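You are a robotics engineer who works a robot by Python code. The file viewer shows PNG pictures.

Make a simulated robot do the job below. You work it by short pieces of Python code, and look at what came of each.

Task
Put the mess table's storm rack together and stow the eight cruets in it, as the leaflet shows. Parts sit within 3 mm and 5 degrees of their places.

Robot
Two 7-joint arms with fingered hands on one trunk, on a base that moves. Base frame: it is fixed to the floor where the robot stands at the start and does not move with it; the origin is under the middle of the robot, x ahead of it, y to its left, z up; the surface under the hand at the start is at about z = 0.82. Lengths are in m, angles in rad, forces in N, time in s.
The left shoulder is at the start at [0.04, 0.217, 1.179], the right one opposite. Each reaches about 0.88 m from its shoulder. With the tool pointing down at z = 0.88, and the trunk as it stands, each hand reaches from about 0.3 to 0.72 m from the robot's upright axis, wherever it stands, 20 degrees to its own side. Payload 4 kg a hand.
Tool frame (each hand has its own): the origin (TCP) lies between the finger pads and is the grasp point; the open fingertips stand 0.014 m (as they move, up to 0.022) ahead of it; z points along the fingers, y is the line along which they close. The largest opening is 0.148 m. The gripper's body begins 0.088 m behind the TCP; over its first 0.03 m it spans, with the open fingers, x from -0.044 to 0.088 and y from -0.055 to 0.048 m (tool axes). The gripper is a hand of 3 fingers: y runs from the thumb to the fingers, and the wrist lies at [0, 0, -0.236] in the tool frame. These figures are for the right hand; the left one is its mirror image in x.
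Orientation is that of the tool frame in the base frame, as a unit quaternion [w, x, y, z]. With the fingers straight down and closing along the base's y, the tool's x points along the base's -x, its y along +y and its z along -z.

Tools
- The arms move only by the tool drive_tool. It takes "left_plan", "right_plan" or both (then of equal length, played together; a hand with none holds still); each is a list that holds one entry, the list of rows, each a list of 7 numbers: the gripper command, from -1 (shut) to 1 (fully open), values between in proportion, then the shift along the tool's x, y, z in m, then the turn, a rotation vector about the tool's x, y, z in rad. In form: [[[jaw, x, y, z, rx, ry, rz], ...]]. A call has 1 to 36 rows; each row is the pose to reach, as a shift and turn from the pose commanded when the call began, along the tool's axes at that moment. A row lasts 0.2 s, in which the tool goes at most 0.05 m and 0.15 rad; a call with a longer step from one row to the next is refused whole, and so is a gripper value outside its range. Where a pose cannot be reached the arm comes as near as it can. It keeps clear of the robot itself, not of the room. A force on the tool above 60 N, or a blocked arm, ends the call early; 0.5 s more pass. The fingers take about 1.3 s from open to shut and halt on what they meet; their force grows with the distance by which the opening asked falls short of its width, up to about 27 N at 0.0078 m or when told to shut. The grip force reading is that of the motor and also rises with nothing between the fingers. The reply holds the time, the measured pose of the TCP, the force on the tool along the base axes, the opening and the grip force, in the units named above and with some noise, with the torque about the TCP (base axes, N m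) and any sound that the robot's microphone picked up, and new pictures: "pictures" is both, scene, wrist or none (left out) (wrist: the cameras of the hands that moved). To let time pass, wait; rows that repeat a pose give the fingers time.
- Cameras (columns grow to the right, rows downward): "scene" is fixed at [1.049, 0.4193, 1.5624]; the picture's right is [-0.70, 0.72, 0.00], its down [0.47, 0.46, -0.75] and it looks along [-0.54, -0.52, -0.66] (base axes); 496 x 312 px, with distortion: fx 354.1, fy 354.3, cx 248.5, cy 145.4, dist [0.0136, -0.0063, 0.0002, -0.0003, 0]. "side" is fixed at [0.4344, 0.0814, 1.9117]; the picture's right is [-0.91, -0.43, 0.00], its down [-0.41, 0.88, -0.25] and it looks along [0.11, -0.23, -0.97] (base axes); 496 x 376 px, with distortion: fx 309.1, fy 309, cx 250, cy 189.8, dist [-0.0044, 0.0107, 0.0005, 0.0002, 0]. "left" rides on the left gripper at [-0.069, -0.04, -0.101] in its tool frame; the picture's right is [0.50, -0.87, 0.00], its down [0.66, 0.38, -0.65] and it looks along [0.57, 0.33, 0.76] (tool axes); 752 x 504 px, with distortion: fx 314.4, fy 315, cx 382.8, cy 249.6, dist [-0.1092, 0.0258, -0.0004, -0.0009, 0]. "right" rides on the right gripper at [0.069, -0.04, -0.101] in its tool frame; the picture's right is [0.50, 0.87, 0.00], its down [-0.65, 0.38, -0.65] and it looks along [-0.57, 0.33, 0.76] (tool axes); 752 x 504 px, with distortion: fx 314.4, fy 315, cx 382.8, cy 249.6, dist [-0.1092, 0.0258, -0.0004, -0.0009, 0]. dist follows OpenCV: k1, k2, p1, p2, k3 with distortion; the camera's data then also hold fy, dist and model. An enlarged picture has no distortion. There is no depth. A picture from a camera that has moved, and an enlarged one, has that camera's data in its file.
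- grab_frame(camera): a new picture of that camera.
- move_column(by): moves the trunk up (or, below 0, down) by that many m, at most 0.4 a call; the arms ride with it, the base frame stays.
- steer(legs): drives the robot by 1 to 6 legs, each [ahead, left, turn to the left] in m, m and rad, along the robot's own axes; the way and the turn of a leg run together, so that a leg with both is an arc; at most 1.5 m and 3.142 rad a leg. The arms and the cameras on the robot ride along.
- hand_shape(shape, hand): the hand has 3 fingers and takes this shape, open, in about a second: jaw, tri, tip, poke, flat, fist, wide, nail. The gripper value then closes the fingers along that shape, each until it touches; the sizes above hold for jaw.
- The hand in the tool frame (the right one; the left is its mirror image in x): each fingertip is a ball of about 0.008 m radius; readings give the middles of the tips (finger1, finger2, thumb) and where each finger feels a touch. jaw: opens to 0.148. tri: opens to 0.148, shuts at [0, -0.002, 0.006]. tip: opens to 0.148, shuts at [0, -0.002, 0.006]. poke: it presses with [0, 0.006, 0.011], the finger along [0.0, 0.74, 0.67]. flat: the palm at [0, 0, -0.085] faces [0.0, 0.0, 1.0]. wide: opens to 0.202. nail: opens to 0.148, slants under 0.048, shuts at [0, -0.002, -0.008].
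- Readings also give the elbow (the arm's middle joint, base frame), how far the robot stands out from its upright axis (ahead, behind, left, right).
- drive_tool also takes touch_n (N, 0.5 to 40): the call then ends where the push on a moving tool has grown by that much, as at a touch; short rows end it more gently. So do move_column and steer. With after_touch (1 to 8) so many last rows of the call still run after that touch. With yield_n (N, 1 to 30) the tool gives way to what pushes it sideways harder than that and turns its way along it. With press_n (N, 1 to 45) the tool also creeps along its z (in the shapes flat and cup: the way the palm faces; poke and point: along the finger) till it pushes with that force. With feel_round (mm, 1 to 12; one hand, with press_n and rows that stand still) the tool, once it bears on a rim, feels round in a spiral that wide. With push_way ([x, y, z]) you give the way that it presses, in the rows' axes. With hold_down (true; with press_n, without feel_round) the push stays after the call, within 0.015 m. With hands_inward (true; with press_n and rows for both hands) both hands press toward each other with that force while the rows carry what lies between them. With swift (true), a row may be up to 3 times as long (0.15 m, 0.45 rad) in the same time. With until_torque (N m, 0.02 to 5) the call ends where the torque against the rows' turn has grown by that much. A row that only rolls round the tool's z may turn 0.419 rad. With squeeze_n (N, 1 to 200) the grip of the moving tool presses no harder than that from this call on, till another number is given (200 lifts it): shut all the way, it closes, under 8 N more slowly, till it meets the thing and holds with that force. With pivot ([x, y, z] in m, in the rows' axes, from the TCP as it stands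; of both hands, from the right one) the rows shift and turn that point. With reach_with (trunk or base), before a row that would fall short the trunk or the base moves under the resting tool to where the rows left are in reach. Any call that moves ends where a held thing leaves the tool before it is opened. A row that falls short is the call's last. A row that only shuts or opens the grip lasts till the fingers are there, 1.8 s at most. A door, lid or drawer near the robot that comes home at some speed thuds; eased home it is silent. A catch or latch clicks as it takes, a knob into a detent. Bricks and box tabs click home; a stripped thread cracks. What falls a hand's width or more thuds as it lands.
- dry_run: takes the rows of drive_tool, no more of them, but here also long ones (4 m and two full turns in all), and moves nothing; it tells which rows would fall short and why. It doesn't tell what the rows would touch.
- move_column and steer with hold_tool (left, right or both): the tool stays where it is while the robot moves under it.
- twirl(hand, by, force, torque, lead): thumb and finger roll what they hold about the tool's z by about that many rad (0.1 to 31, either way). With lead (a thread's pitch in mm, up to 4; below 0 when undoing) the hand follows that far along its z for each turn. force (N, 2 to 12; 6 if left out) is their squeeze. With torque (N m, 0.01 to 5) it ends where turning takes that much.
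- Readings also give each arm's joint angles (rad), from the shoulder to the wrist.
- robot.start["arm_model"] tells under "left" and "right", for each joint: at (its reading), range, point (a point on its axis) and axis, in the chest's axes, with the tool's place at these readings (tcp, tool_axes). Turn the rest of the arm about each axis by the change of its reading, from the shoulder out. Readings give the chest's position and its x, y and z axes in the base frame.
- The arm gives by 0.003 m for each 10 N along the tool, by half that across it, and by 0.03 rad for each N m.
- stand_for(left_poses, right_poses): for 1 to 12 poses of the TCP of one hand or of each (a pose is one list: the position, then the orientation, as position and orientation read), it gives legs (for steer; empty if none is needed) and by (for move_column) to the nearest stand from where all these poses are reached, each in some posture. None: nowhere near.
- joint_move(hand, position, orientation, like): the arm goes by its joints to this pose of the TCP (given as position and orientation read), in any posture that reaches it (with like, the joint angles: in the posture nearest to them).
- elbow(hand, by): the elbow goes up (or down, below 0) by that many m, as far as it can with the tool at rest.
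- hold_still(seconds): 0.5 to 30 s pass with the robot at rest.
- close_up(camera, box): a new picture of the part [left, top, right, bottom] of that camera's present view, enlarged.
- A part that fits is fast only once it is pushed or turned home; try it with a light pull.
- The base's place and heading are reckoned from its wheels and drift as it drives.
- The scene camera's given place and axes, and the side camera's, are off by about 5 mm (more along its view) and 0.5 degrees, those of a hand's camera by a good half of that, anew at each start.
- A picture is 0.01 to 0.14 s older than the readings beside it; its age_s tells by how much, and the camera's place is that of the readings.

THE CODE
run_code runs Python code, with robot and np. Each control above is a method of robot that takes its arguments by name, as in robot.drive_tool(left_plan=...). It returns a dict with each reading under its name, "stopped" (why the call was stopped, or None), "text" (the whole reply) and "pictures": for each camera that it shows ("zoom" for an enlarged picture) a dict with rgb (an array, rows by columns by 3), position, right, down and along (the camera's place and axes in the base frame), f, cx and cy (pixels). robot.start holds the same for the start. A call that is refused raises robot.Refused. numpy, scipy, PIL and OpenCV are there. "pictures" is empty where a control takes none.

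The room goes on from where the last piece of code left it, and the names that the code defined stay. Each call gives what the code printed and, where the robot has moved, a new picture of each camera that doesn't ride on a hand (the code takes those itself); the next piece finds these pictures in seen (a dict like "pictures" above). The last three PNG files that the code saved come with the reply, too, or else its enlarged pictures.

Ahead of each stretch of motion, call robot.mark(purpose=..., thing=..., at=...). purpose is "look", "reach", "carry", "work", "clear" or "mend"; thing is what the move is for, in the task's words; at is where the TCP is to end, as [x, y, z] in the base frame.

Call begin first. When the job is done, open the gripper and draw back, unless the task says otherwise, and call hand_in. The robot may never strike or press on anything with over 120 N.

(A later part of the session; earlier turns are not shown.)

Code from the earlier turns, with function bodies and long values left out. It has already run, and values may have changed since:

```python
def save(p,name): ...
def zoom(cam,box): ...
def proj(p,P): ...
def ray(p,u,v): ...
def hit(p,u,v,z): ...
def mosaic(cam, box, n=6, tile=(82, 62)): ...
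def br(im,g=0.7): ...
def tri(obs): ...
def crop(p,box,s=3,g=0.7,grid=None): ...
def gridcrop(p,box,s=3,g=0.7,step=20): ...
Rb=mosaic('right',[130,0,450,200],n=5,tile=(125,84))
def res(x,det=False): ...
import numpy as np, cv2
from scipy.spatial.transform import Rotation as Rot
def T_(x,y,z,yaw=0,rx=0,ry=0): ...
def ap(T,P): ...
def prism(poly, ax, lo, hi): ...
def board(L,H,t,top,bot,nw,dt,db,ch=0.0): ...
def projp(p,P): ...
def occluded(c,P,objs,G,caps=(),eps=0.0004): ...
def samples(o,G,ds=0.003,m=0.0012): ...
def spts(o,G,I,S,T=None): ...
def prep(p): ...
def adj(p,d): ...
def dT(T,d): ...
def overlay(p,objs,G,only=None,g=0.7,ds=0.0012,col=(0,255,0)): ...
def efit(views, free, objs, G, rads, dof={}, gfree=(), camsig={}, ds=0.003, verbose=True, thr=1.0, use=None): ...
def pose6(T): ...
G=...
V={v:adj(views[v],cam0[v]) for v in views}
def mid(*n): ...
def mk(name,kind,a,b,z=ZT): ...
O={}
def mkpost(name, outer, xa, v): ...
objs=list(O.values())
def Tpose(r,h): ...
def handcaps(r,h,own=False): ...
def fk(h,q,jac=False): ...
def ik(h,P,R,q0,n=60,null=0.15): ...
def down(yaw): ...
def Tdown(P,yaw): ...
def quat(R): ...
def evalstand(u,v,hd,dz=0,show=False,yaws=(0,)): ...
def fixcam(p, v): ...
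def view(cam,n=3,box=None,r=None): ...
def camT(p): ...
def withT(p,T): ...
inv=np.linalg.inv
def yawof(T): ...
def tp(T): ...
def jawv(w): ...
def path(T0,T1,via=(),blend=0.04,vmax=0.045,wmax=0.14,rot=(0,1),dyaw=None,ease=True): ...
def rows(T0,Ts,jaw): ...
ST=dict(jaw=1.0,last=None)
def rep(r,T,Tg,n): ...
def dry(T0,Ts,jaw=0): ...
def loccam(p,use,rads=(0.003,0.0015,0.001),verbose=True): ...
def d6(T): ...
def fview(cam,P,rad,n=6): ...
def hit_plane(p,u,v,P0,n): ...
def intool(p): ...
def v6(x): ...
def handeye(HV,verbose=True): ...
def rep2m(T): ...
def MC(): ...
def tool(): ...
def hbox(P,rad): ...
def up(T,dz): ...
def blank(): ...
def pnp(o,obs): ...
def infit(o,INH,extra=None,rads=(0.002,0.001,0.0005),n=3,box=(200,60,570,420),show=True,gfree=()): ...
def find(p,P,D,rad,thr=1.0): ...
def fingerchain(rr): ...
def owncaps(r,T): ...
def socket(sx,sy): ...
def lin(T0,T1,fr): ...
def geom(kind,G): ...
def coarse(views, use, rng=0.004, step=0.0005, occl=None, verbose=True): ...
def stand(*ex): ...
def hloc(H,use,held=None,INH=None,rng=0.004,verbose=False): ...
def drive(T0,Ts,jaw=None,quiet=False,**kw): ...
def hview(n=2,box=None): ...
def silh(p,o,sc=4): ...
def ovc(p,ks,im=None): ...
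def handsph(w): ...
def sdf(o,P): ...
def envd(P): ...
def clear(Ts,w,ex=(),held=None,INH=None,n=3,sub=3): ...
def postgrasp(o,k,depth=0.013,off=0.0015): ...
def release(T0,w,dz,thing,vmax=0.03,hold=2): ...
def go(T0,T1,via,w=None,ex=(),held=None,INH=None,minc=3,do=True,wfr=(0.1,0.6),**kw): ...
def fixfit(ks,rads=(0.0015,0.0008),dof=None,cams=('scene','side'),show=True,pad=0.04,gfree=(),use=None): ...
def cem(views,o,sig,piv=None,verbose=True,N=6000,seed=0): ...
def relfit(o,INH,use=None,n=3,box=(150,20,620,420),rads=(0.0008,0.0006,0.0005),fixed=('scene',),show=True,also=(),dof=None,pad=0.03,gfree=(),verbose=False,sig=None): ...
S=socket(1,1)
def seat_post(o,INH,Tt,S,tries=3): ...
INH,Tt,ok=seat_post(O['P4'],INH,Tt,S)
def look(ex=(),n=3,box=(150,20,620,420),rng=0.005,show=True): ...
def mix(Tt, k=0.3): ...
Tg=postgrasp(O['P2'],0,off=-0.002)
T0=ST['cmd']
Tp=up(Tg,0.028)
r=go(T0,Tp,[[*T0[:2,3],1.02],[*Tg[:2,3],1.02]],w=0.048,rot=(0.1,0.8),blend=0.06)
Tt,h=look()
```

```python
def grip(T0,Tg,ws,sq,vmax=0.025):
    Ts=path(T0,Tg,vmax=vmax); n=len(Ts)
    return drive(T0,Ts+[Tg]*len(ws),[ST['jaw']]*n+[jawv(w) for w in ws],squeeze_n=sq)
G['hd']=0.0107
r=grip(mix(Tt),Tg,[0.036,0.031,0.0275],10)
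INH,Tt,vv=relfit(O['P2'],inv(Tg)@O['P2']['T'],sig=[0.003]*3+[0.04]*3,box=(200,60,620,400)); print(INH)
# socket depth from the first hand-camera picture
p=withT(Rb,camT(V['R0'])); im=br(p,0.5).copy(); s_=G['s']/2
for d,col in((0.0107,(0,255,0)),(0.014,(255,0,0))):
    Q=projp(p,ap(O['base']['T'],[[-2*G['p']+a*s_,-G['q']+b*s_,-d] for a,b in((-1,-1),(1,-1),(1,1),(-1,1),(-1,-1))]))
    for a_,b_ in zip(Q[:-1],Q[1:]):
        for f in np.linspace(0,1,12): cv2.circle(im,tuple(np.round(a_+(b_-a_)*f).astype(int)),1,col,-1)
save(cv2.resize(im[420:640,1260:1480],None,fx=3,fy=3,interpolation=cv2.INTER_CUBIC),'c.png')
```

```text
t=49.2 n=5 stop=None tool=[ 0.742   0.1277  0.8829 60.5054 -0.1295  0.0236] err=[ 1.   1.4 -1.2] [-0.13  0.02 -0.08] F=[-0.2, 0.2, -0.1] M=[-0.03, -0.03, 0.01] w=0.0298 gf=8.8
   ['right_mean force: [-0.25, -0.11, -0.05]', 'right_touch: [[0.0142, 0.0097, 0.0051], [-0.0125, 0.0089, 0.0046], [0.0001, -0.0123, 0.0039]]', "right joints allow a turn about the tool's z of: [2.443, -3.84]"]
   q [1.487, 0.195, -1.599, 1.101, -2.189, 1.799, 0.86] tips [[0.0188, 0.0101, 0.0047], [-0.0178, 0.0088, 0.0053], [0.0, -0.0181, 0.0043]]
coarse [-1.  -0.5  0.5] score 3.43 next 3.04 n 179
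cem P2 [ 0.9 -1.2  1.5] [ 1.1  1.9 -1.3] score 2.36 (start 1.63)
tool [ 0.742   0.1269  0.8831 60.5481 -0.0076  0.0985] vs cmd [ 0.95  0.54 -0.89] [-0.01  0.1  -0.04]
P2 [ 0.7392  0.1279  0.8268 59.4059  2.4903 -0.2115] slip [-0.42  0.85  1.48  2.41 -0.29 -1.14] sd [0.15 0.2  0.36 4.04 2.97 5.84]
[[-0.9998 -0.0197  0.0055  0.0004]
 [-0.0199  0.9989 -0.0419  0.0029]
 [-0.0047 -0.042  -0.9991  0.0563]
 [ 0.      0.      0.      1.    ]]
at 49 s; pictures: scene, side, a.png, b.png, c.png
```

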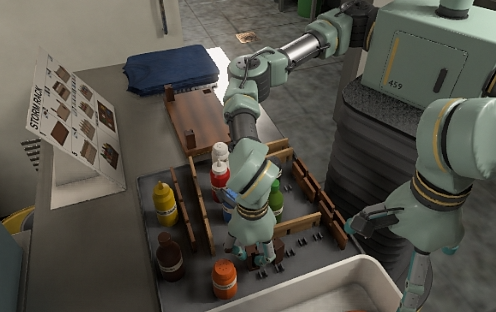

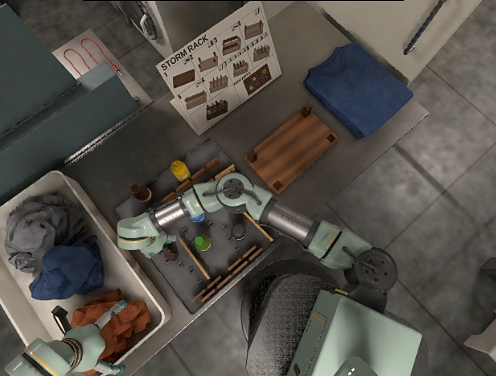

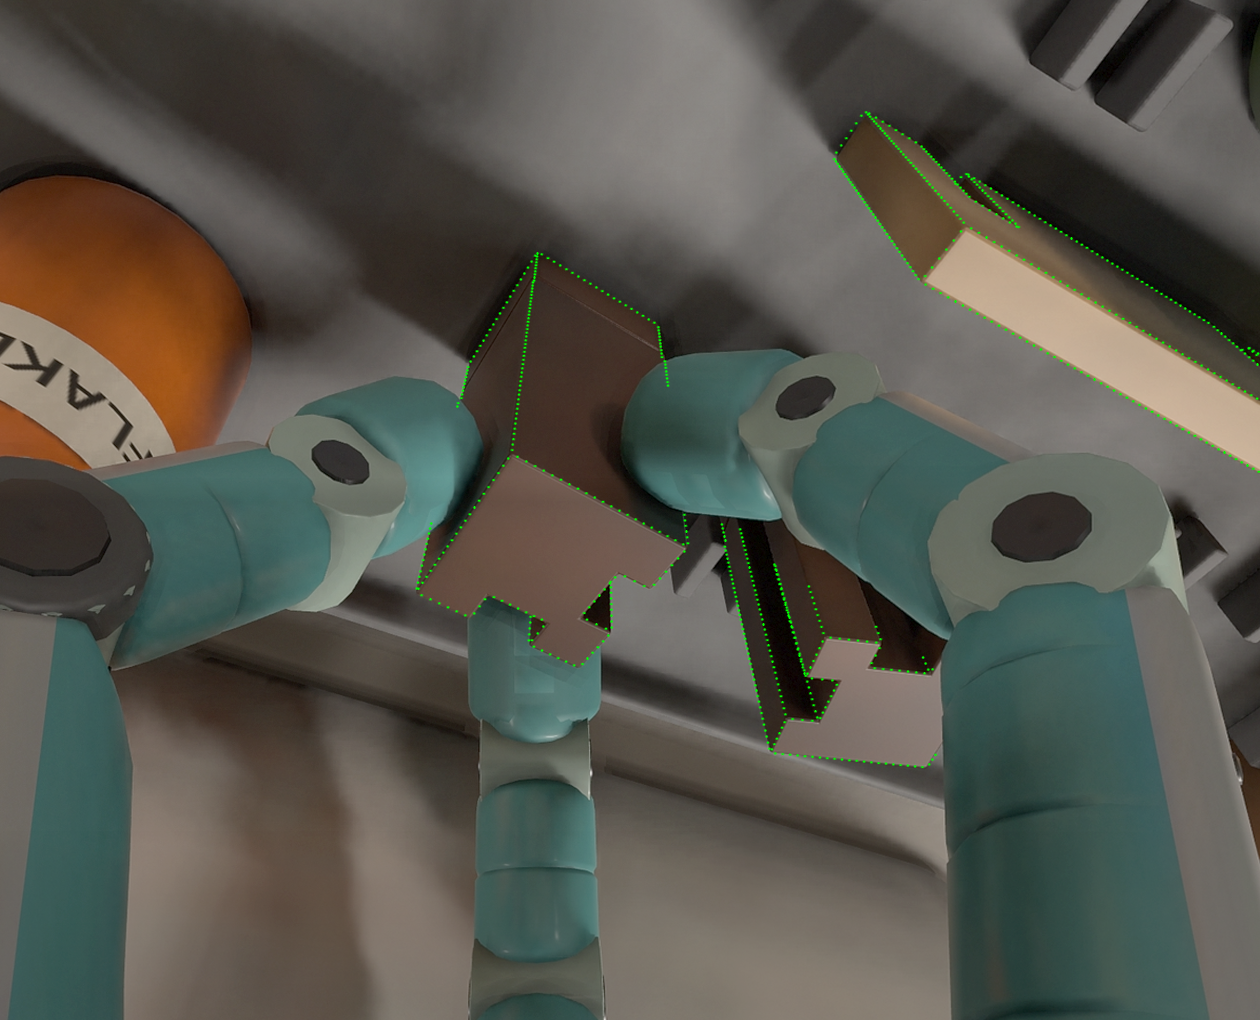

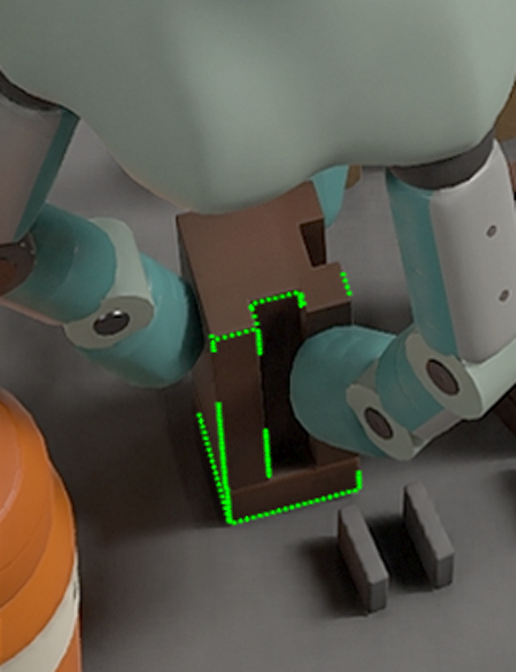

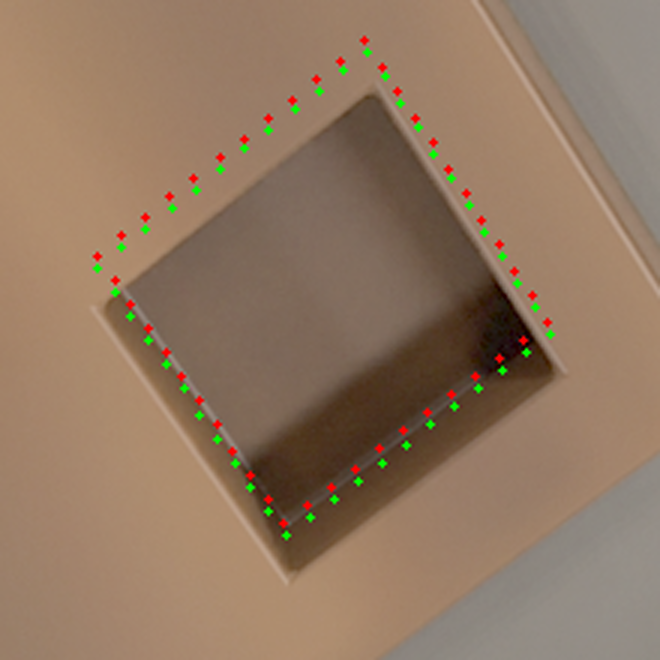

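```python
def seat_post(o,INH,Tt,S,tries=3):
    hd=G['hd']
    for i in range(tries):
        e=d6(inv(S)@o['T']); print('vs socket',e.round(2))
        if np.abs(e[:2]).max()<(1.8 if e[2]>hd*1000+2.5 else 1.0) and np.abs(e[3:]).max()<2.5: break
        T1=up(S,hd+0.0035)@inv(INH); B=mix(Tt,0.25 if i==0 else 0); drive(B,lin(B,T1,[0.55,0.9,1]),quiet=True)
        INH,Tt,vv=relfit(o,INH,show=False)
    else: print('not lined up'); return INH,Tt,False
    Ts=[up(S,z)@inv(INH) for z in (hd+0.0025,hd+0.0015,0.008,0.004,0.001,-0.001,-0.004)]
    r=drive(Tt,Ts,touch_n=4)
    INH,Tt,vv=relfit(o,INH); e=d6(inv(S)@o['T']); print('seated?',e.round(2))
    return INH,Tt,e[2]<1.5
S=socket(1,-1); T1=up(S,G['hd']+0.008)@inv(INH)
robot.mark(purpose='carry',thing='corner post',at=(S@inv(INH))[:3,3].tolist())
r=go(Tt,T1,[[*Tt[:2,3],1.05],[0.55,-0.2,1.05],[*T1[:2,3],0.98]],held=O['P2'],INH=INH,rot=(0.2,0.85),blend=0.05,minc=-2)
INH,Tt,vv=relfit(O['P2'],INH,sig=[0.002]*3+[0.04]*3); print('vs socket',d6(inv(S)@O['P2']['T']))
```

```text
23 rows; clearance [(-0.8, 'table', 'held@0'), (8.5, 'base', 'held@23'), (9.5, 'chilli', 'thmid@0'), (17.9, 'D3', 'f1tip@0')] every row is in reach
t=55.1 n=23 stop=None tool=[  0.3638  -0.4737   0.9135 -21.5423  -2.0336   1.306 ] err=[-1.6  0.3  1.8] [0.09 0.13 0.13] F=[1.4, 0.2, 0.1] M=[-0.03, -0.02, 0.0] w=0.0301 gf=8.1
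   ['right_touch: [[0.0128, 0.0097, 0.0039], [-0.0127, 0.0093, 0.0047], [0.0003, -0.0121, 0.0039]]', "right joints allow a turn about the tool's z of: [2.269, -4.189]"]
   q [1.936, 1.904, -1.868, 1.721, -2.395, 2.025, 1.1] tips [[0.0188, 0.0101, 0.0047], [-0.0178, 0.0088, 0.0053], [0.0, -0.0181, 0.0043]]
coarse [ 1.5 -1.  -2.5] score 3.25 next 3.00 n 282
cem P2 [0.5 0.3 0.2] [-0.3  0.6  0.5] score 2.73 (start 2.53)
tool [  0.3635  -0.473    0.9146 -21.5624  -2.1416   1.1857] vs cmd [-1.88  0.93  2.85] [-0.02  0.01  0.11]
P2 [  0.3632  -0.4723   0.8583 -22.3502  -0.4456   0.2329] slip [ 0.17  0.08  0.12 -0.42  0.23  0.36] sd [0.18 0.15 0.24 2.87 3.74 5.29]
vs socket [-1.9321  0.1828 21.6667 -0.4465  0.2311  0.4691]
at 55 s; pictures: scene, side, a.png, b.png
```

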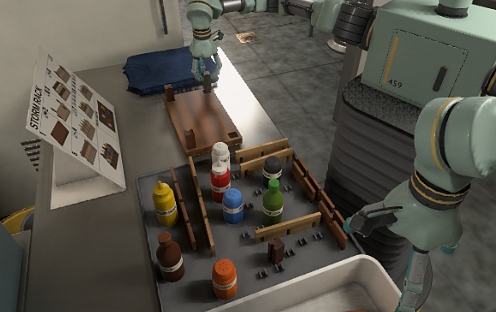

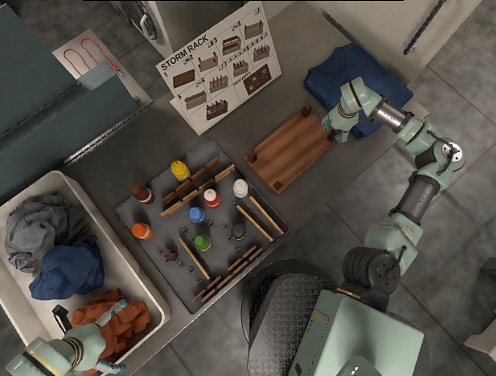

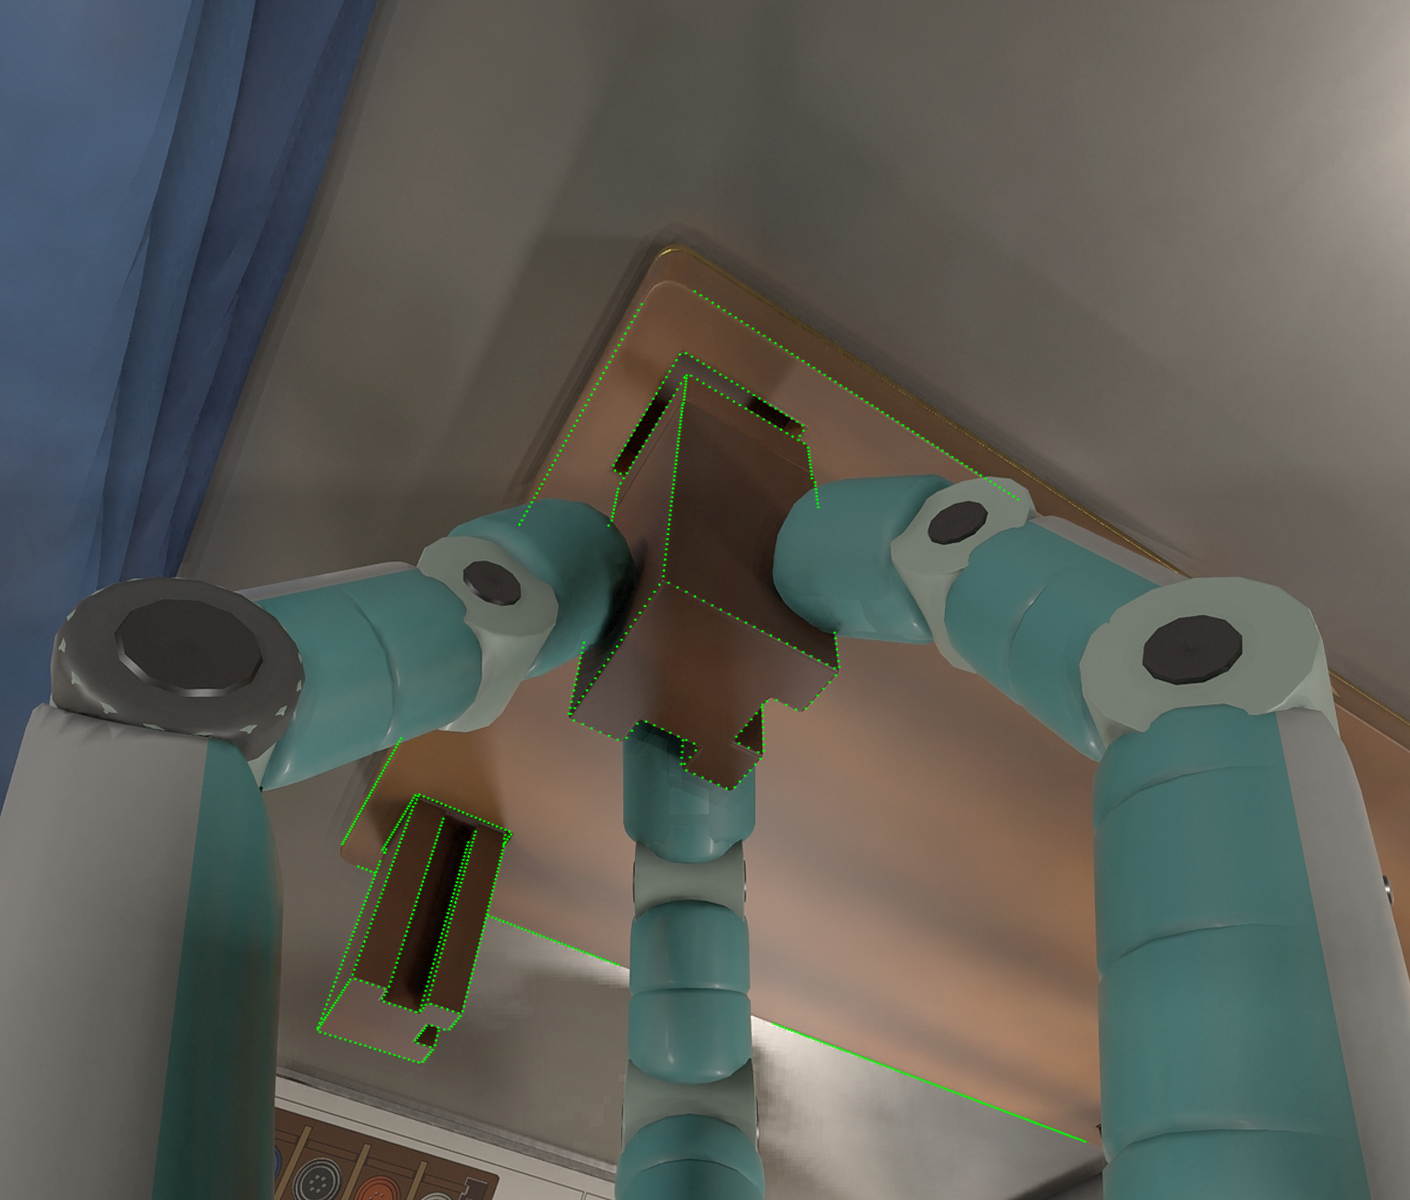

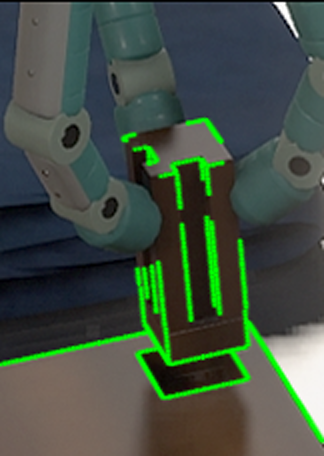

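```python
INH,Tt,ok=seat_post(O['P2'],INH,Tt,S); print(ok)
```

```text
vs socket [-1.93  0.18 21.67 -0.45  0.23  0.47]
coarse [ 0.   0.  -0.5] score 3.33 next 3.02 n 280
cem P2 [ 0.3 -0.  -0.6] [-0.1  0.  -0.1] score 2.74 (start 2.70)
tool [  0.3652  -0.4745   0.9071 -22.0391  -1.8838   0.7557] vs cmd [ 0.31 -0.19 -0.03] [-0.07 -0.06  0.  ]
P2 [  0.3653  -0.4737   0.8507 -22.8267  -0.2007  -0.1573] slip [ 0.1  -0.18 -0.11 -0.16 -0.07 -0.01] sd [0.18 0.15 0.23 2.77 3.62 5.29]
vs socket [ 0.54 -0.28 14.05 -0.2  -0.16 -0.01]
t=58.4 n=7 stop=stopped in row 7 (right hand): the force on the tool changed by as much as was asked; the commanded pose now lies on the row's line, as far along as the tool got tool=[  0.365   -0.4769   0.8898 -22.1226  -1.7847   0.8949] err=[ 0.1 -2.6  0.7] [-0.15  0.07 -0.1 ] F=[-0.5, 0.4, 0.9] M=[-0.02, 0.0, 0.0] w=0.0306 gf=10.0
   ['right_touch: [[0.0142, 0.0106, 0.0042], [-0.0121, 0.0083, 0.0039], [-0.0001, -0.0123, 0.003]]', "right joints allow a turn about the tool's z of: [2.094, -4.363]", "stopped in row 7 (right hand): the force on the tool changed by as much as was asked; the commanded pose now lies on the row's line, as far along as the tool got"]
   q [1.962, 1.904, -1.953, 1.7, -2.353, 1.922, 1.152] tips [[0.0194, 0.0099, 0.004], [-0.0178, 0.0091, 0.0035], [0.0, -0.0181, 0.0043]]
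coarse [-1.  -2.5 -3. ] score 3.11 next 2.81 n 266
cem P2 [0.4 0.1 0.5] [0.2 0.1 0.1] score 2.66 (start 2.44)
tool [  0.3661  -0.4742   0.8929 -22.2691  -1.8766   0.9552] vs cmd [1.12 2.67 3.13] [-0.09  0.06 -0.15]
P2 [  0.3657  -0.4731   0.8372 -22.7948  -0.1009   0.6864] slip [-0.46  0.23  0.69  0.17  0.66  0.27] sd [0.5  0.34 0.26 5.93 7.93 7.28]
seated? [ 0.67  0.48  0.52 -0.1   0.69  0.02]
True
at 58 s; pictures: scene, side, a.png, b.png
```

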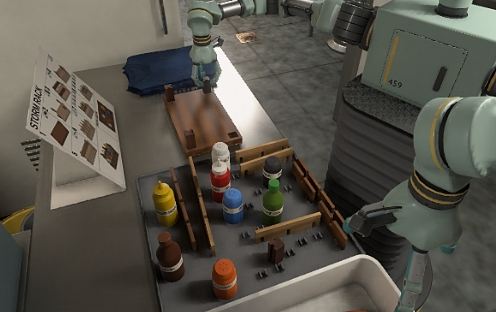

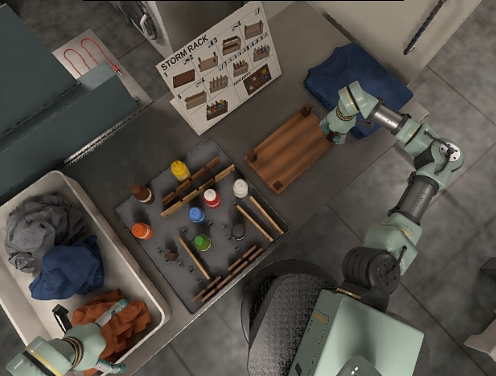

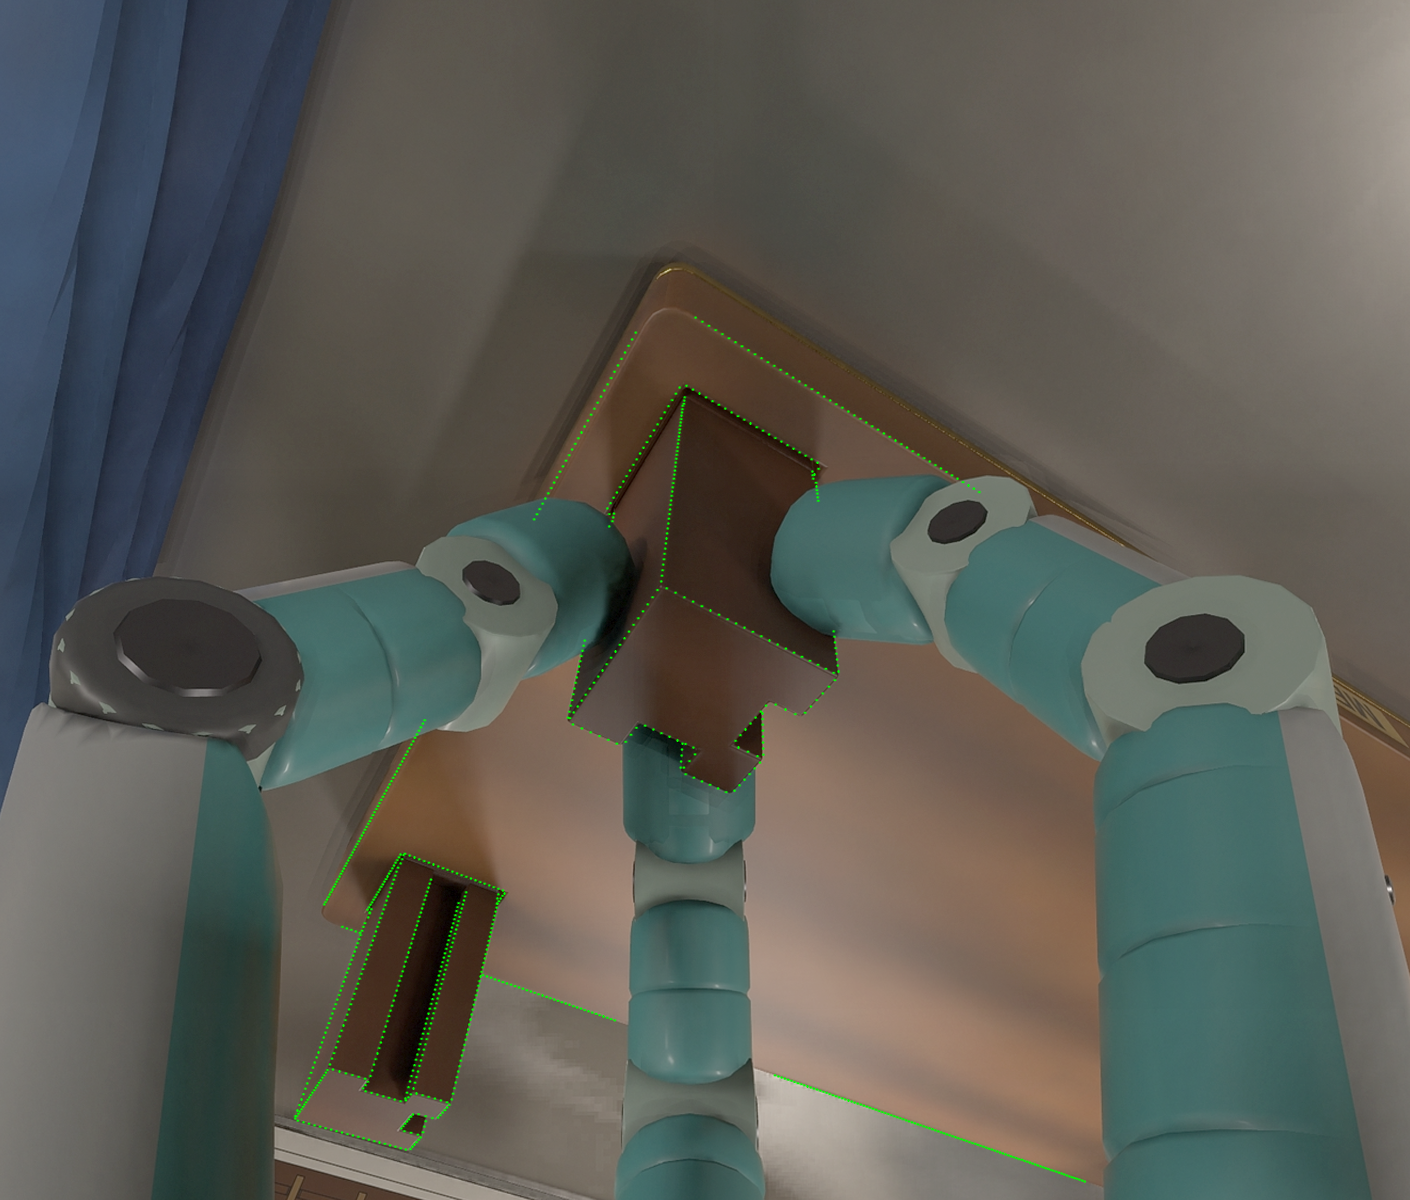

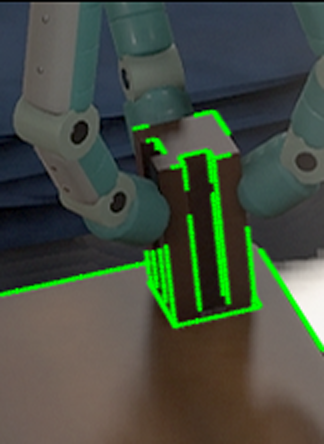

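```python
r=release(Tt,0.050,0.045,'corner post'); O['P2']['T']=socket(1,-1)
Tg=postgrasp(O['P3'],-1,off=-0.001); T0=ST['cmd']; Tp=up(Tg,0.028)
robot.mark(purpose='reach',thing='corner post',at=Tg[:3,3].tolist())
r=go(T0,Tp,[[*T0[:2,3],1.0],[0.55,-0.18,1.03],[*Tg[:2,3],1.02]],w=0.048,rot=(0.03,0.88),blend=0.06,dyaw=np.radians(194),wmax=0.145)
Tt,h=look(show=False)
r=grip(mix(Tt),Tg,[0.036,0.031,0.0275],10)
INH,Tt,vv=relfit(O['P3'],inv(Tg)@O['P3']['T'],sig=[0.003]*3+[0.04]*3); print(INH)
```

```text
29 rows; clearance [(12.2, 'P3', 'f2tip@29'), (24.3, 'P2', 'f1tip@0'), (33.5, 'D3', 'f2tip@29'), (41.0, 'oil', 'f2prox@29')] right hand would fall short: row 24, 25, 26, 27, 28, 29 (row 24: joint 5, 7 at its end (1 is at the shoulder); short by 0.01 m and 1.955 rad; another posture of the arm reaches the last pose; with reach_with the robot looks for a place from which the rows are in reach)
Traceback (most recent call last):
  File "code40", line 5, in <module>
    r=go(T0,Tp,[[*T0[:2,3],1.0],[0.55,-0.18,1.03],[*Tg[:2,3],1.02]],w=0.048,rot=(0.03,0.88),blend=0.06,dyaw=np.radians(194),wmax=0.145)
  File "code30", line 13, in go
    assert c[0][0]>=minc and d.startswith('every'), 'not driven'
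           ^^^^^^^^^^^^^^^^^^^^^^^^^^^^^^^^^^^^^^^
AssertionError: not driven
at 61 s; pictures: scene, side
```

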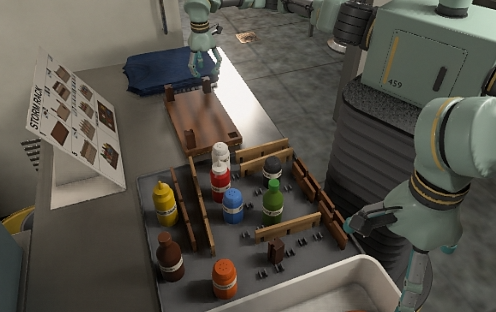

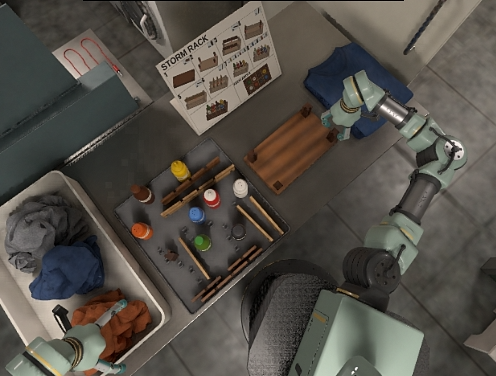

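```python
def rows(T0,Ts,jaw):
    J=np.broadcast_to(jaw,(len(Ts),)); R=[]; prev=np.zeros(3)
    for T,j in zip(Ts,J):
        D=inv(T0)@T; rv=Rot.from_matrix(D[:3,:3]).as_rotvec(); a=np.linalg.norm(rv)
        if a>1:
            alt=rv*(a-2*np.pi)/a
            if np.linalg.norm(alt-prev)<np.linalg.norm(rv-prev): rv=alt
        prev=rv; R.append([float(j),*map(float,D[:3,3]),*map(float,rv)])
    return R
r=go(T0,Tp,[[*T0[:2,3],1.0],[0.55,-0.18,1.03],[*Tg[:2,3],1.02]],w=0.048,rot=(0.03,0.88),blend=0.06,dyaw=np.radians(194),wmax=0.145)
Tt,h=look(show=False)
assert np.abs(Tt-Tp)[:3,3].max()<0.006
r=grip(mix(Tt),Tg,[0.036,0.031,0.0275],10)
INH,Tt,vv=relfit(O['P3'],inv(Tg)@O['P3']['T'],sig=[0.003]*3+[0.04]*3); print(INH)
```

```text
29 rows; clearance [(12.2, 'P3', 'f2tip@29'), (24.3, 'P2', 'f1tip@0'), (33.5, 'D3', 'f2tip@29'), (41.0, 'oil', 'f2prox@29')] every row is in reach
t=67.9 n=29 stop=None tool=[  0.6888   0.1528   0.913  172.4929   0.5517  -0.2895] err=[-3.5 -1.   0.9] [ 0.55 -0.29  0.04] F=[-0.9, 0.1, 0.4] M=[0.01, -0.01, 0.0] w=0.0475 gf=0.1
   ["right joints allow a turn about the tool's z of: [4.189, -2.094]"]
   q [1.581, 0.239, -1.67, 1.388, -2.094, 1.766, -0.84] tips [[0.0281, 0.0162, 0.0054], [-0.0291, 0.0165, 0.006], [0.0005, -0.0318, 0.0065]]
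coarse [ 1.5  1.  -1.5] score 3.40 next 3.13 n 610
tool [  0.6904   0.1524   0.9139 172.4444   0.4147  -0.1439] vs cmd [-1.8 -1.5  1.8]
t=70.4 n=5 stop=None tool=[  0.6904   0.153    0.884  172.4669   0.2617   0.138 ] err=[-1.8 -0.9 -0.1] [0.26 0.14 0.01] F=[-0.5, 0.5, -0.3] M=[0.02, -0.03, -0.02] w=0.031 gf=10.0
   ['right_mean force: [-0.02, -0.18, -0.06]', 'right_touch: [[0.0141, 0.0081, 0.0041], [-0.0116, 0.008, 0.0034], [-0.0004, -0.0124, 0.0037]]', "right joints allow a turn about the tool's z of: [4.189, -2.269]"]
   q [1.496, 0.229, -1.655, 1.358, -2.161, 1.751, -0.845] tips [[0.0192, 0.0093, 0.0033], [-0.0179, 0.0078, 0.0038], [0.0005, -0.0176, 0.0032]]
coarse [ 1.5  1.5 -2.5] score 3.51 next 3.36 n 323
cem P3 [ 0.2 -0.5  0.1] [ 2.8 -0.8 -0.8] score 2.51 (start 1.63)
tool [  0.69     0.1523   0.8858 172.5135  -0.0084   0.1907] vs cmd [-2.22 -1.62  1.61] [-0.01  0.19  0.06]
P3 [  0.6907   0.1536   0.828  -98.2012   0.1262   2.8303] slip [-2.42  0.74  0.09  0.33  2.86 -0.71] sd [0.35 0.21 0.62 2.93 4.71 5.2 ]
[[-0.0123  0.9999 -0.0061  0.0007]
 [ 0.9987  0.0126  0.0499 -0.0014]
 [ 0.05   -0.0055 -0.9987  0.0577]
 [ 0.      0.      0.      1.    ]]
at 70 s; pictures: scene, side, a.png, b.png
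```

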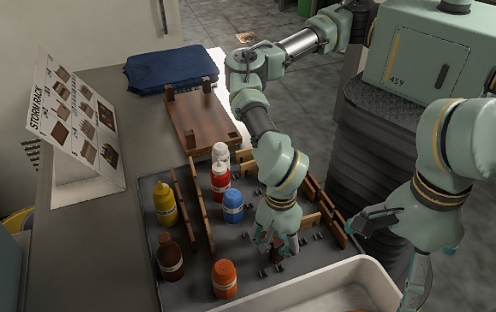

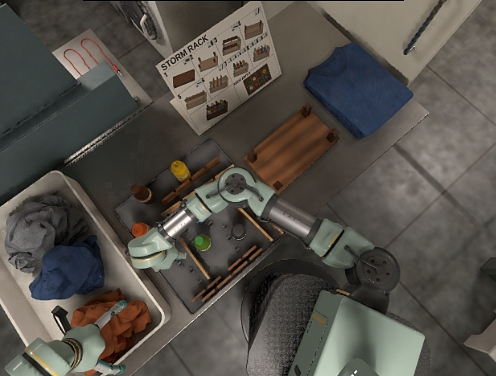

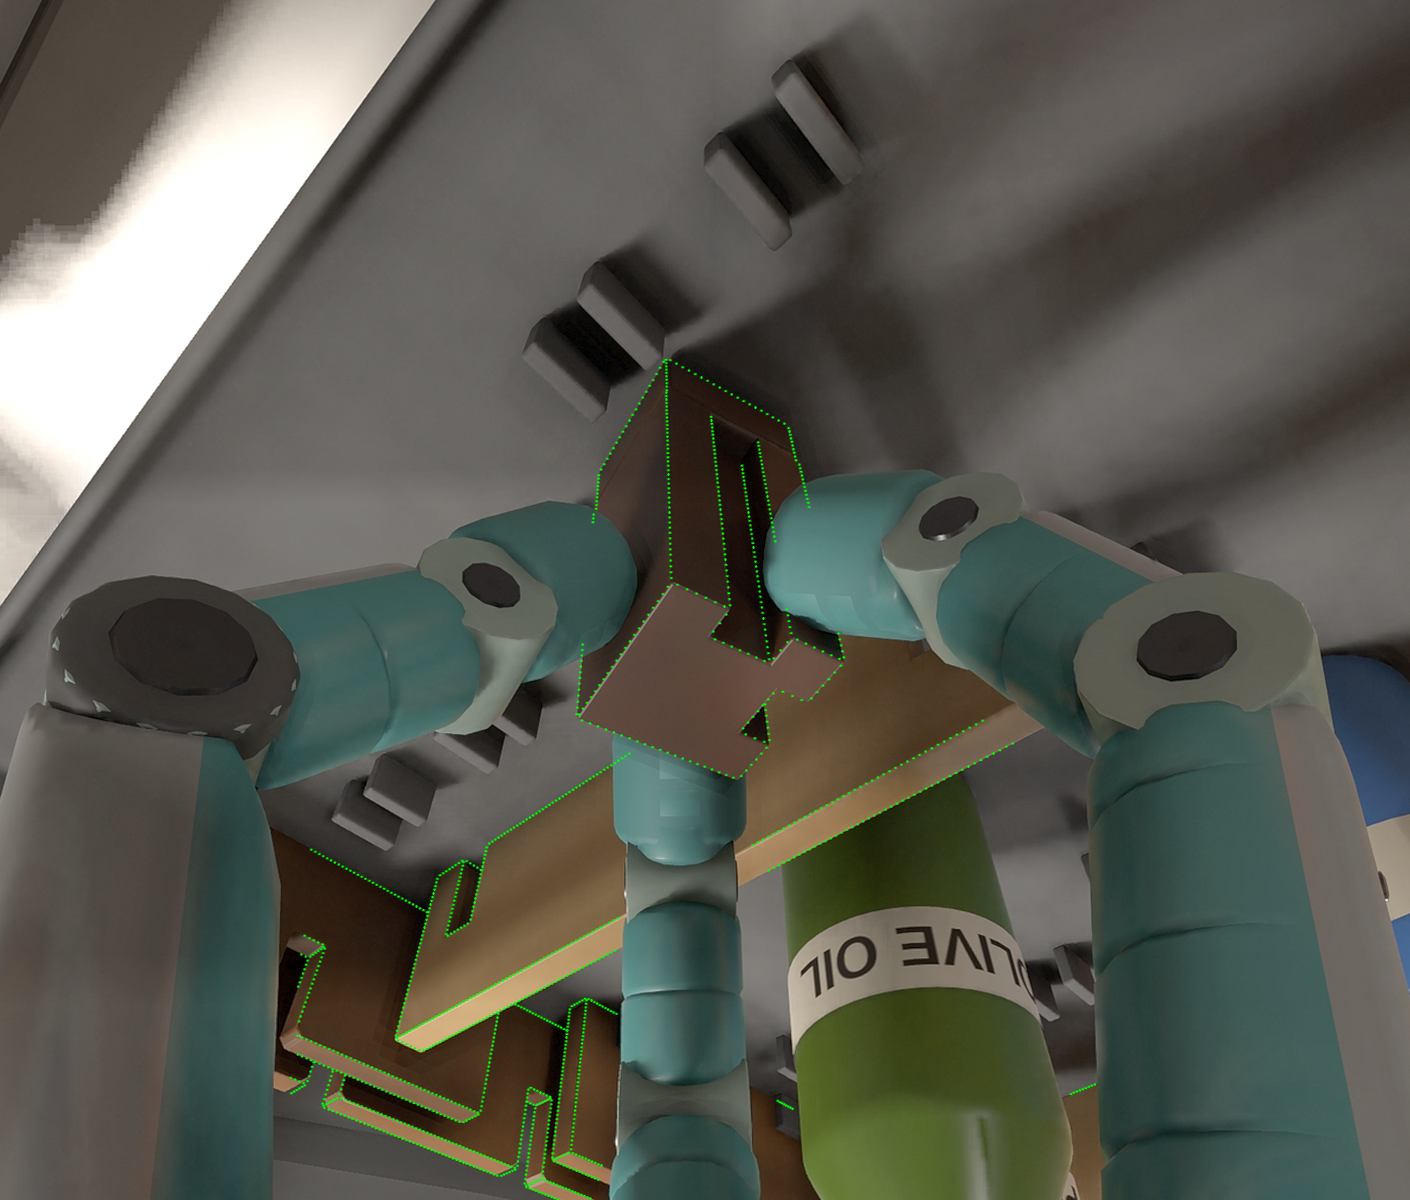

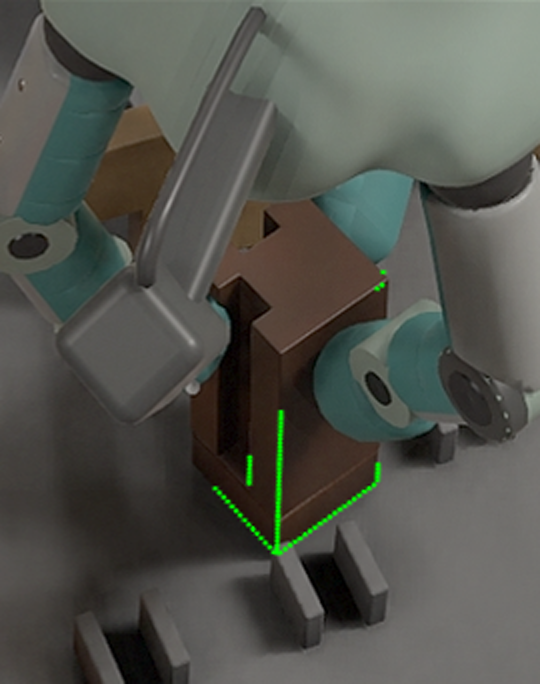

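```python
S=socket(-1,-1); T1=up(S,G['hd']+0.008)@inv(INH)
robot.mark(purpose='carry',thing='corner post',at=(S@inv(INH))[:3,3].tolist())
r=go(Tt,T1,[[*Tt[:2,3],1.05],[*T1[:2,3],1.035]],held=O['P3'],INH=INH,rot=(0.2,0.85),blend=0.05,minc=-2)
INH,Tt,vv=relfit(O['P3'],INH,sig=[0.002]*3+[0.04]*3,show=False)
INH,Tt,ok=seat_post(O['P3'],INH,Tt,S); print(ok)
```

```text
18 rows; clearance [(0.4, 'table', 'held@0'), (8.5, 'base', 'held@18'), (20.4, 'D3', 'f2tip@0'), (27.1, 'oil', 'held@7')] every row is in reach
t=75.3 n=18 stop=None tool=[  0.47    -0.2206   0.9132 157.9891  -2.6393   1.0914] err=[-0.4  0.7  0.1] [-0.12 -0.3   0.1 ] F=[0.7, -0.4, -1.7] M=[-0.01, -0.02, 0.0] w=0.0309 gf=10.3
   ['right_touch: [[0.0143, 0.0091, 0.0043], [-0.0119, 0.008, 0.0035], [0.0, -0.0113, 0.0027]]', "right joints allow a turn about the tool's z of: [4.014, -2.094]"]
   q [1.66, 1.424, -1.813, 2.243, -2.238, 1.796, -0.925] tips [[0.0192, 0.0093, 0.0033], [-0.0179, 0.0078, 0.0038], [0.0005, -0.0173, 0.0032]]
coarse [-1.  -1.5  0. ] score 3.43 next 2.94 n 127
cem P3 [-0.  -0.8 -0.2] [-1.1  0.   0.7] score 2.64 (start 1.69)
tool [  0.4718  -0.2199   0.9135 158.0752  -2.5298   1.2675] vs cmd [1.36 1.43 0.45] [-0.01 -0.13  0.18]
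P3 [   0.4717   -0.2234    0.8557 -111.8895    0.5426   -1.0662] slip [ 1.89  0.74 -0.09  0.43 -1.1   0.76] sd [0.2  0.15 0.35 2.69 3.94 4.99]
vs socket [ 0.    1.56 19.06  0.55 -1.06  0.93]
t=76.7 n=7 stop=stopped in row 4 (right hand): the force on the tool changed by as much as was asked; the commanded pose now lies on the row's line, as far along as the tool got tool=[  0.4686  -0.219    0.9054 157.1416  -1.0491   1.2517] err=[-1.9  1.5 14.8] [ 0.27 -0.14 -0.02] F=[0.6, -0.3, -1.2] M=[0.0, -0.02, 0.0] w=0.031 gf=10.3
   ['right_touch: [[0.0143, 0.0097, 0.0042], [-0.012, 0.0091, 0.0039], [0.0002, -0.0099, 0.0036]]', "right joints allow a turn about the tool's z of: [3.84, -2.094]", "stopped in row 4 (right hand): the force on the tool changed by as much as was asked; the commanded pose now lies on the row's line, as far along as the tool got"]
   q [1.634, 1.433, -1.812, 2.232, -2.217, 1.751, -0.908] tips [[0.0184, 0.0105, 0.0042], [-0.0173, 0.009, 0.0034], [0.0005, -0.0173, 0.0032]]
coarse [-2.  0.  0.] score 3.30 next 2.98 n 122
cem P3 [-0.4 -0.7  0.4] [ 1.7  0.8 -0.6] score 2.57 (start 1.94)
tool [  0.4705  -0.219    0.9055 157.1445  -1.0684   1.265 ] vs cmd [1.92 0.07 0.14] [-0.02  0.01  0.  ]
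P3 [   0.4693   -0.22      0.8483 -113.3873   -1.5731    1.5144] slip [-0.54 -1.42  0.62 -1.59  1.24 -0.53] sd [0.2  0.15 0.36 2.76 3.86 4.98]
seated? [-2.22 -2.   11.6  -1.57  1.52 -0.55]
False
at 77 s; pictures: scene, side, a.png, b.png
```

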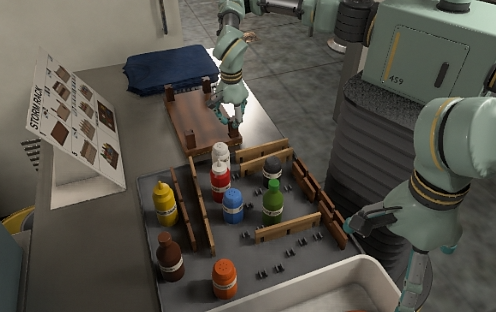

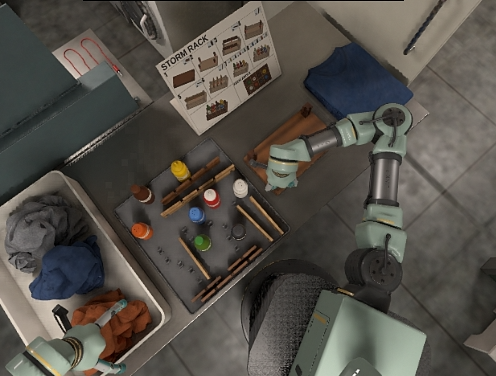

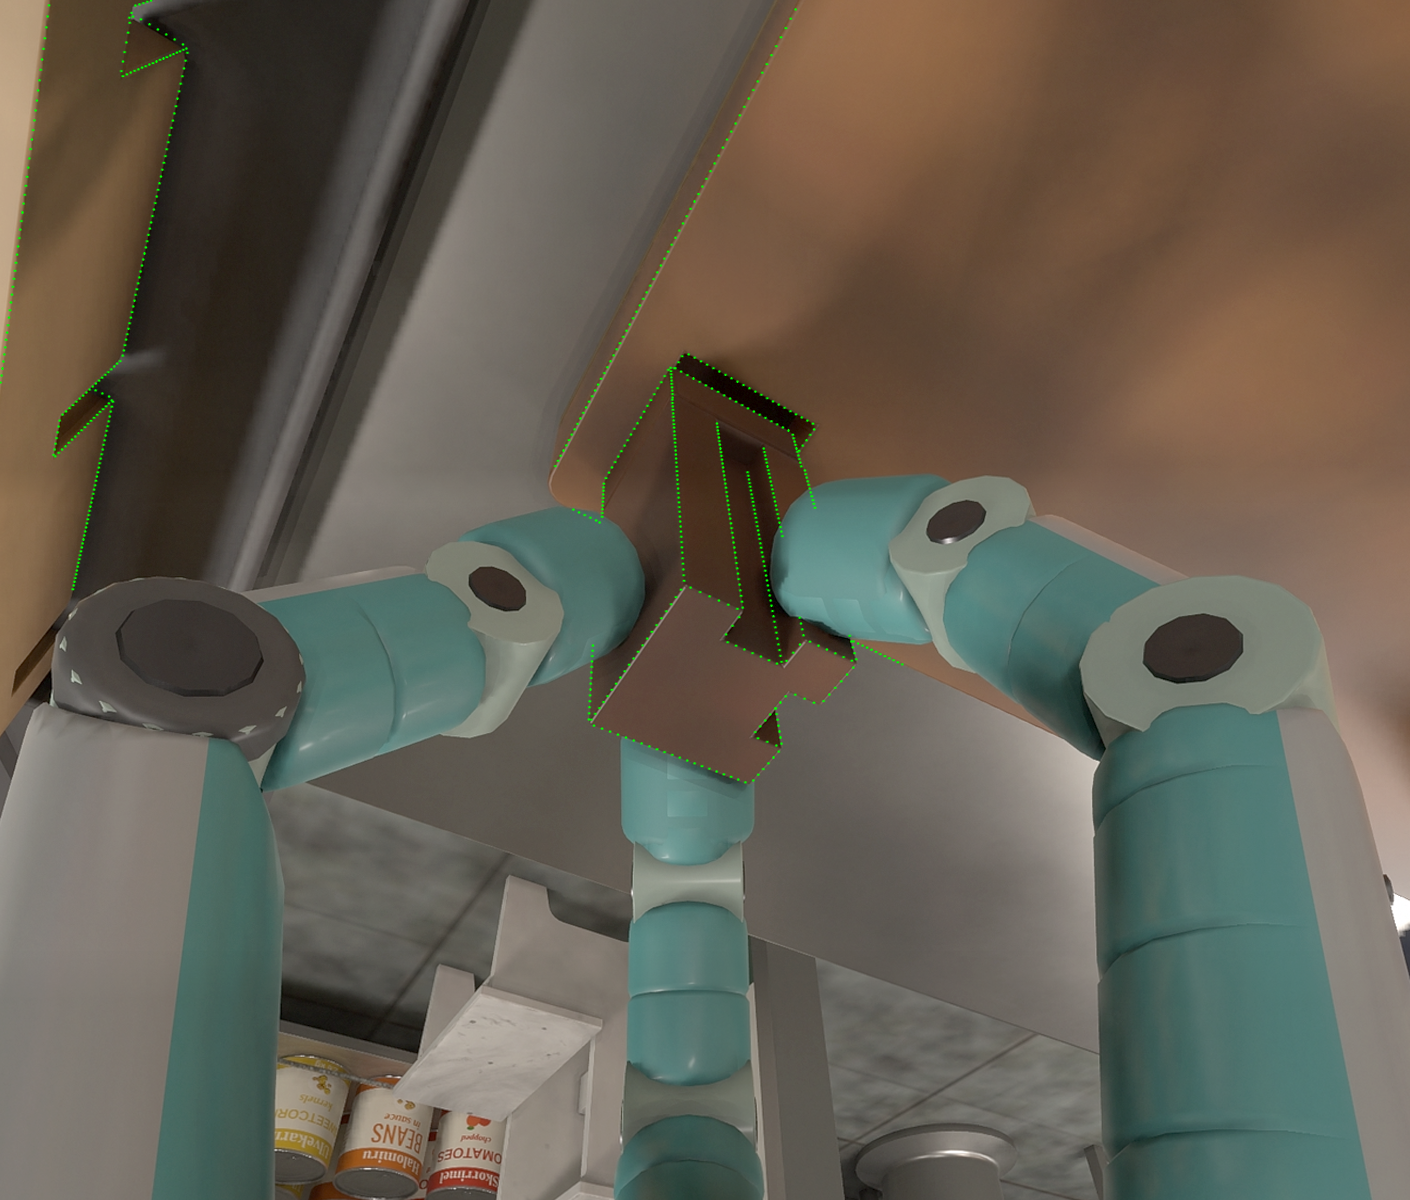

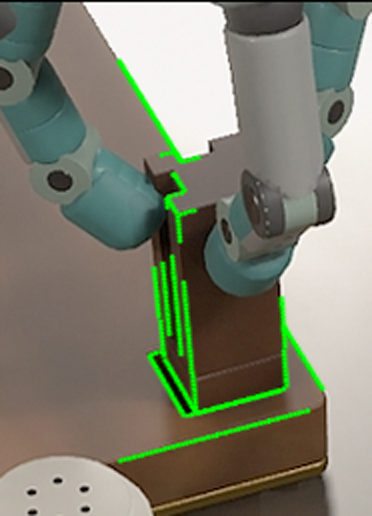

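```python
def seat_post(o,INH,Tt,S,tries=3):
    hd=G['hd']
    for i in range(tries+1):
        e=d6(inv(S)@o['T']); print('vs socket',e.round(2))
        if np.abs(e[:2]).max()<0.8 and np.abs(e[3:]).max()<2.5 and e[2]<hd*1000+6: break
        if i==tries: print('not lined up'); return INH,Tt,False
        T1=up(S,hd+0.003)@inv(INH); drive(Tt,lin(Tt,T1,[0.55,0.9,1]),quiet=True)
        INH,Tt,vv=relfit(o,INH,show=False)
    Ts=[up(Tt,z-e[2]/1000) for z in (0.008,0.004,0.001,-0.001,-0.004)]
    r=drive(Tt,Ts,touch_n=4)
    INH,Tt,vv=relfit(o,INH); e=d6(inv(S)@o['T']); print('seated?',e.round(2))
    return INH,Tt,e[2]<1.5
robot.mark(purpose='mend',thing='corner post',at=(S@inv(INH))[:3,3].tolist())
INH,Tt,ok=seat_post(O['P3'],INH,Tt,S); print(ok)
```

```text
vs socket [-2.22 -2.   11.6  -1.57  1.52 -0.55]
coarse [0.  0.5 0. ] score 3.38 next 3.02 n 122
cem P3 [-0.1 -0.  -0.2] [ 0.1 -0.2  0.3] score 2.69 (start 2.67)
tool [  0.4705  -0.2203   0.9072 157.5985  -2.9083   0.3844] vs cmd [-0.14 -0.56 -0.35] [ 0.18 -0.01 -0.04]
P3 [   0.4703   -0.2232    0.85   -112.7399    0.0559    0.2934] slip [-0.09  0.12  0.02  0.11  0.13  0.11] sd [0.2  0.15 0.35 2.71 3.8  4.93]
vs socket [ 0.32  0.15 13.36  0.06  0.29  0.08]
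t=79.2 n=5 stop=stopped in row 5 (right hand): the force on the tool changed by as much as was asked; the commanded pose now lies on the row's line, as far along as the tool got tool=[  0.4695  -0.2218   0.892  157.5375  -2.8969   0.3419] err=[-1.  -1.5  2.2] [ 0.01 -0.05 -0.06] F=[-0.6, 1.1, -0.6] M=[0.04, 0.03, -0.02] w=0.0305 gf=10.0
   ['right_touch: [[0.0141, 0.0103, 0.004], [-0.0121, 0.0088, 0.0042], [0.0, -0.0105, 0.0037]]', "right joints allow a turn about the tool's z of: [3.84, -2.094]", "stopped in row 5 (right hand): the force on the tool changed by as much as was asked; the commanded pose now lies on the row's line, as far along as the tool got"]
   q [1.6, 1.422, -1.822, 2.243, -2.271, 1.728, -0.871] tips [[0.0184, 0.0105, 0.0042], [-0.0173, 0.009, 0.0034], [0.0005, -0.0173, 0.0032]]
coarse [-1.5 -1.  -1.5] score 3.17 next 2.80 n 120
cem P3 [0.  0.2 0.4] [ 0.6 -0.3  0.2] score 2.51 (start 2.12)
tool [  0.4712  -0.2208   0.8936 157.5237  -2.9214   0.3311] vs cmd [1.73 1.07 1.54] [-0.02 -0.01 -0.01]
P3 [   0.4714   -0.2228    0.837  -112.5352    0.0222    0.8659] slip [-0.87 -0.02  0.63 -0.09  0.56  0.28] sd [0.5  0.31 0.47 5.03 9.57 6.39]
seated? [-0.41  1.01  0.34  0.02  0.87  0.28]
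True
at 79 s; pictures: scene, side, a.png, b.png
```

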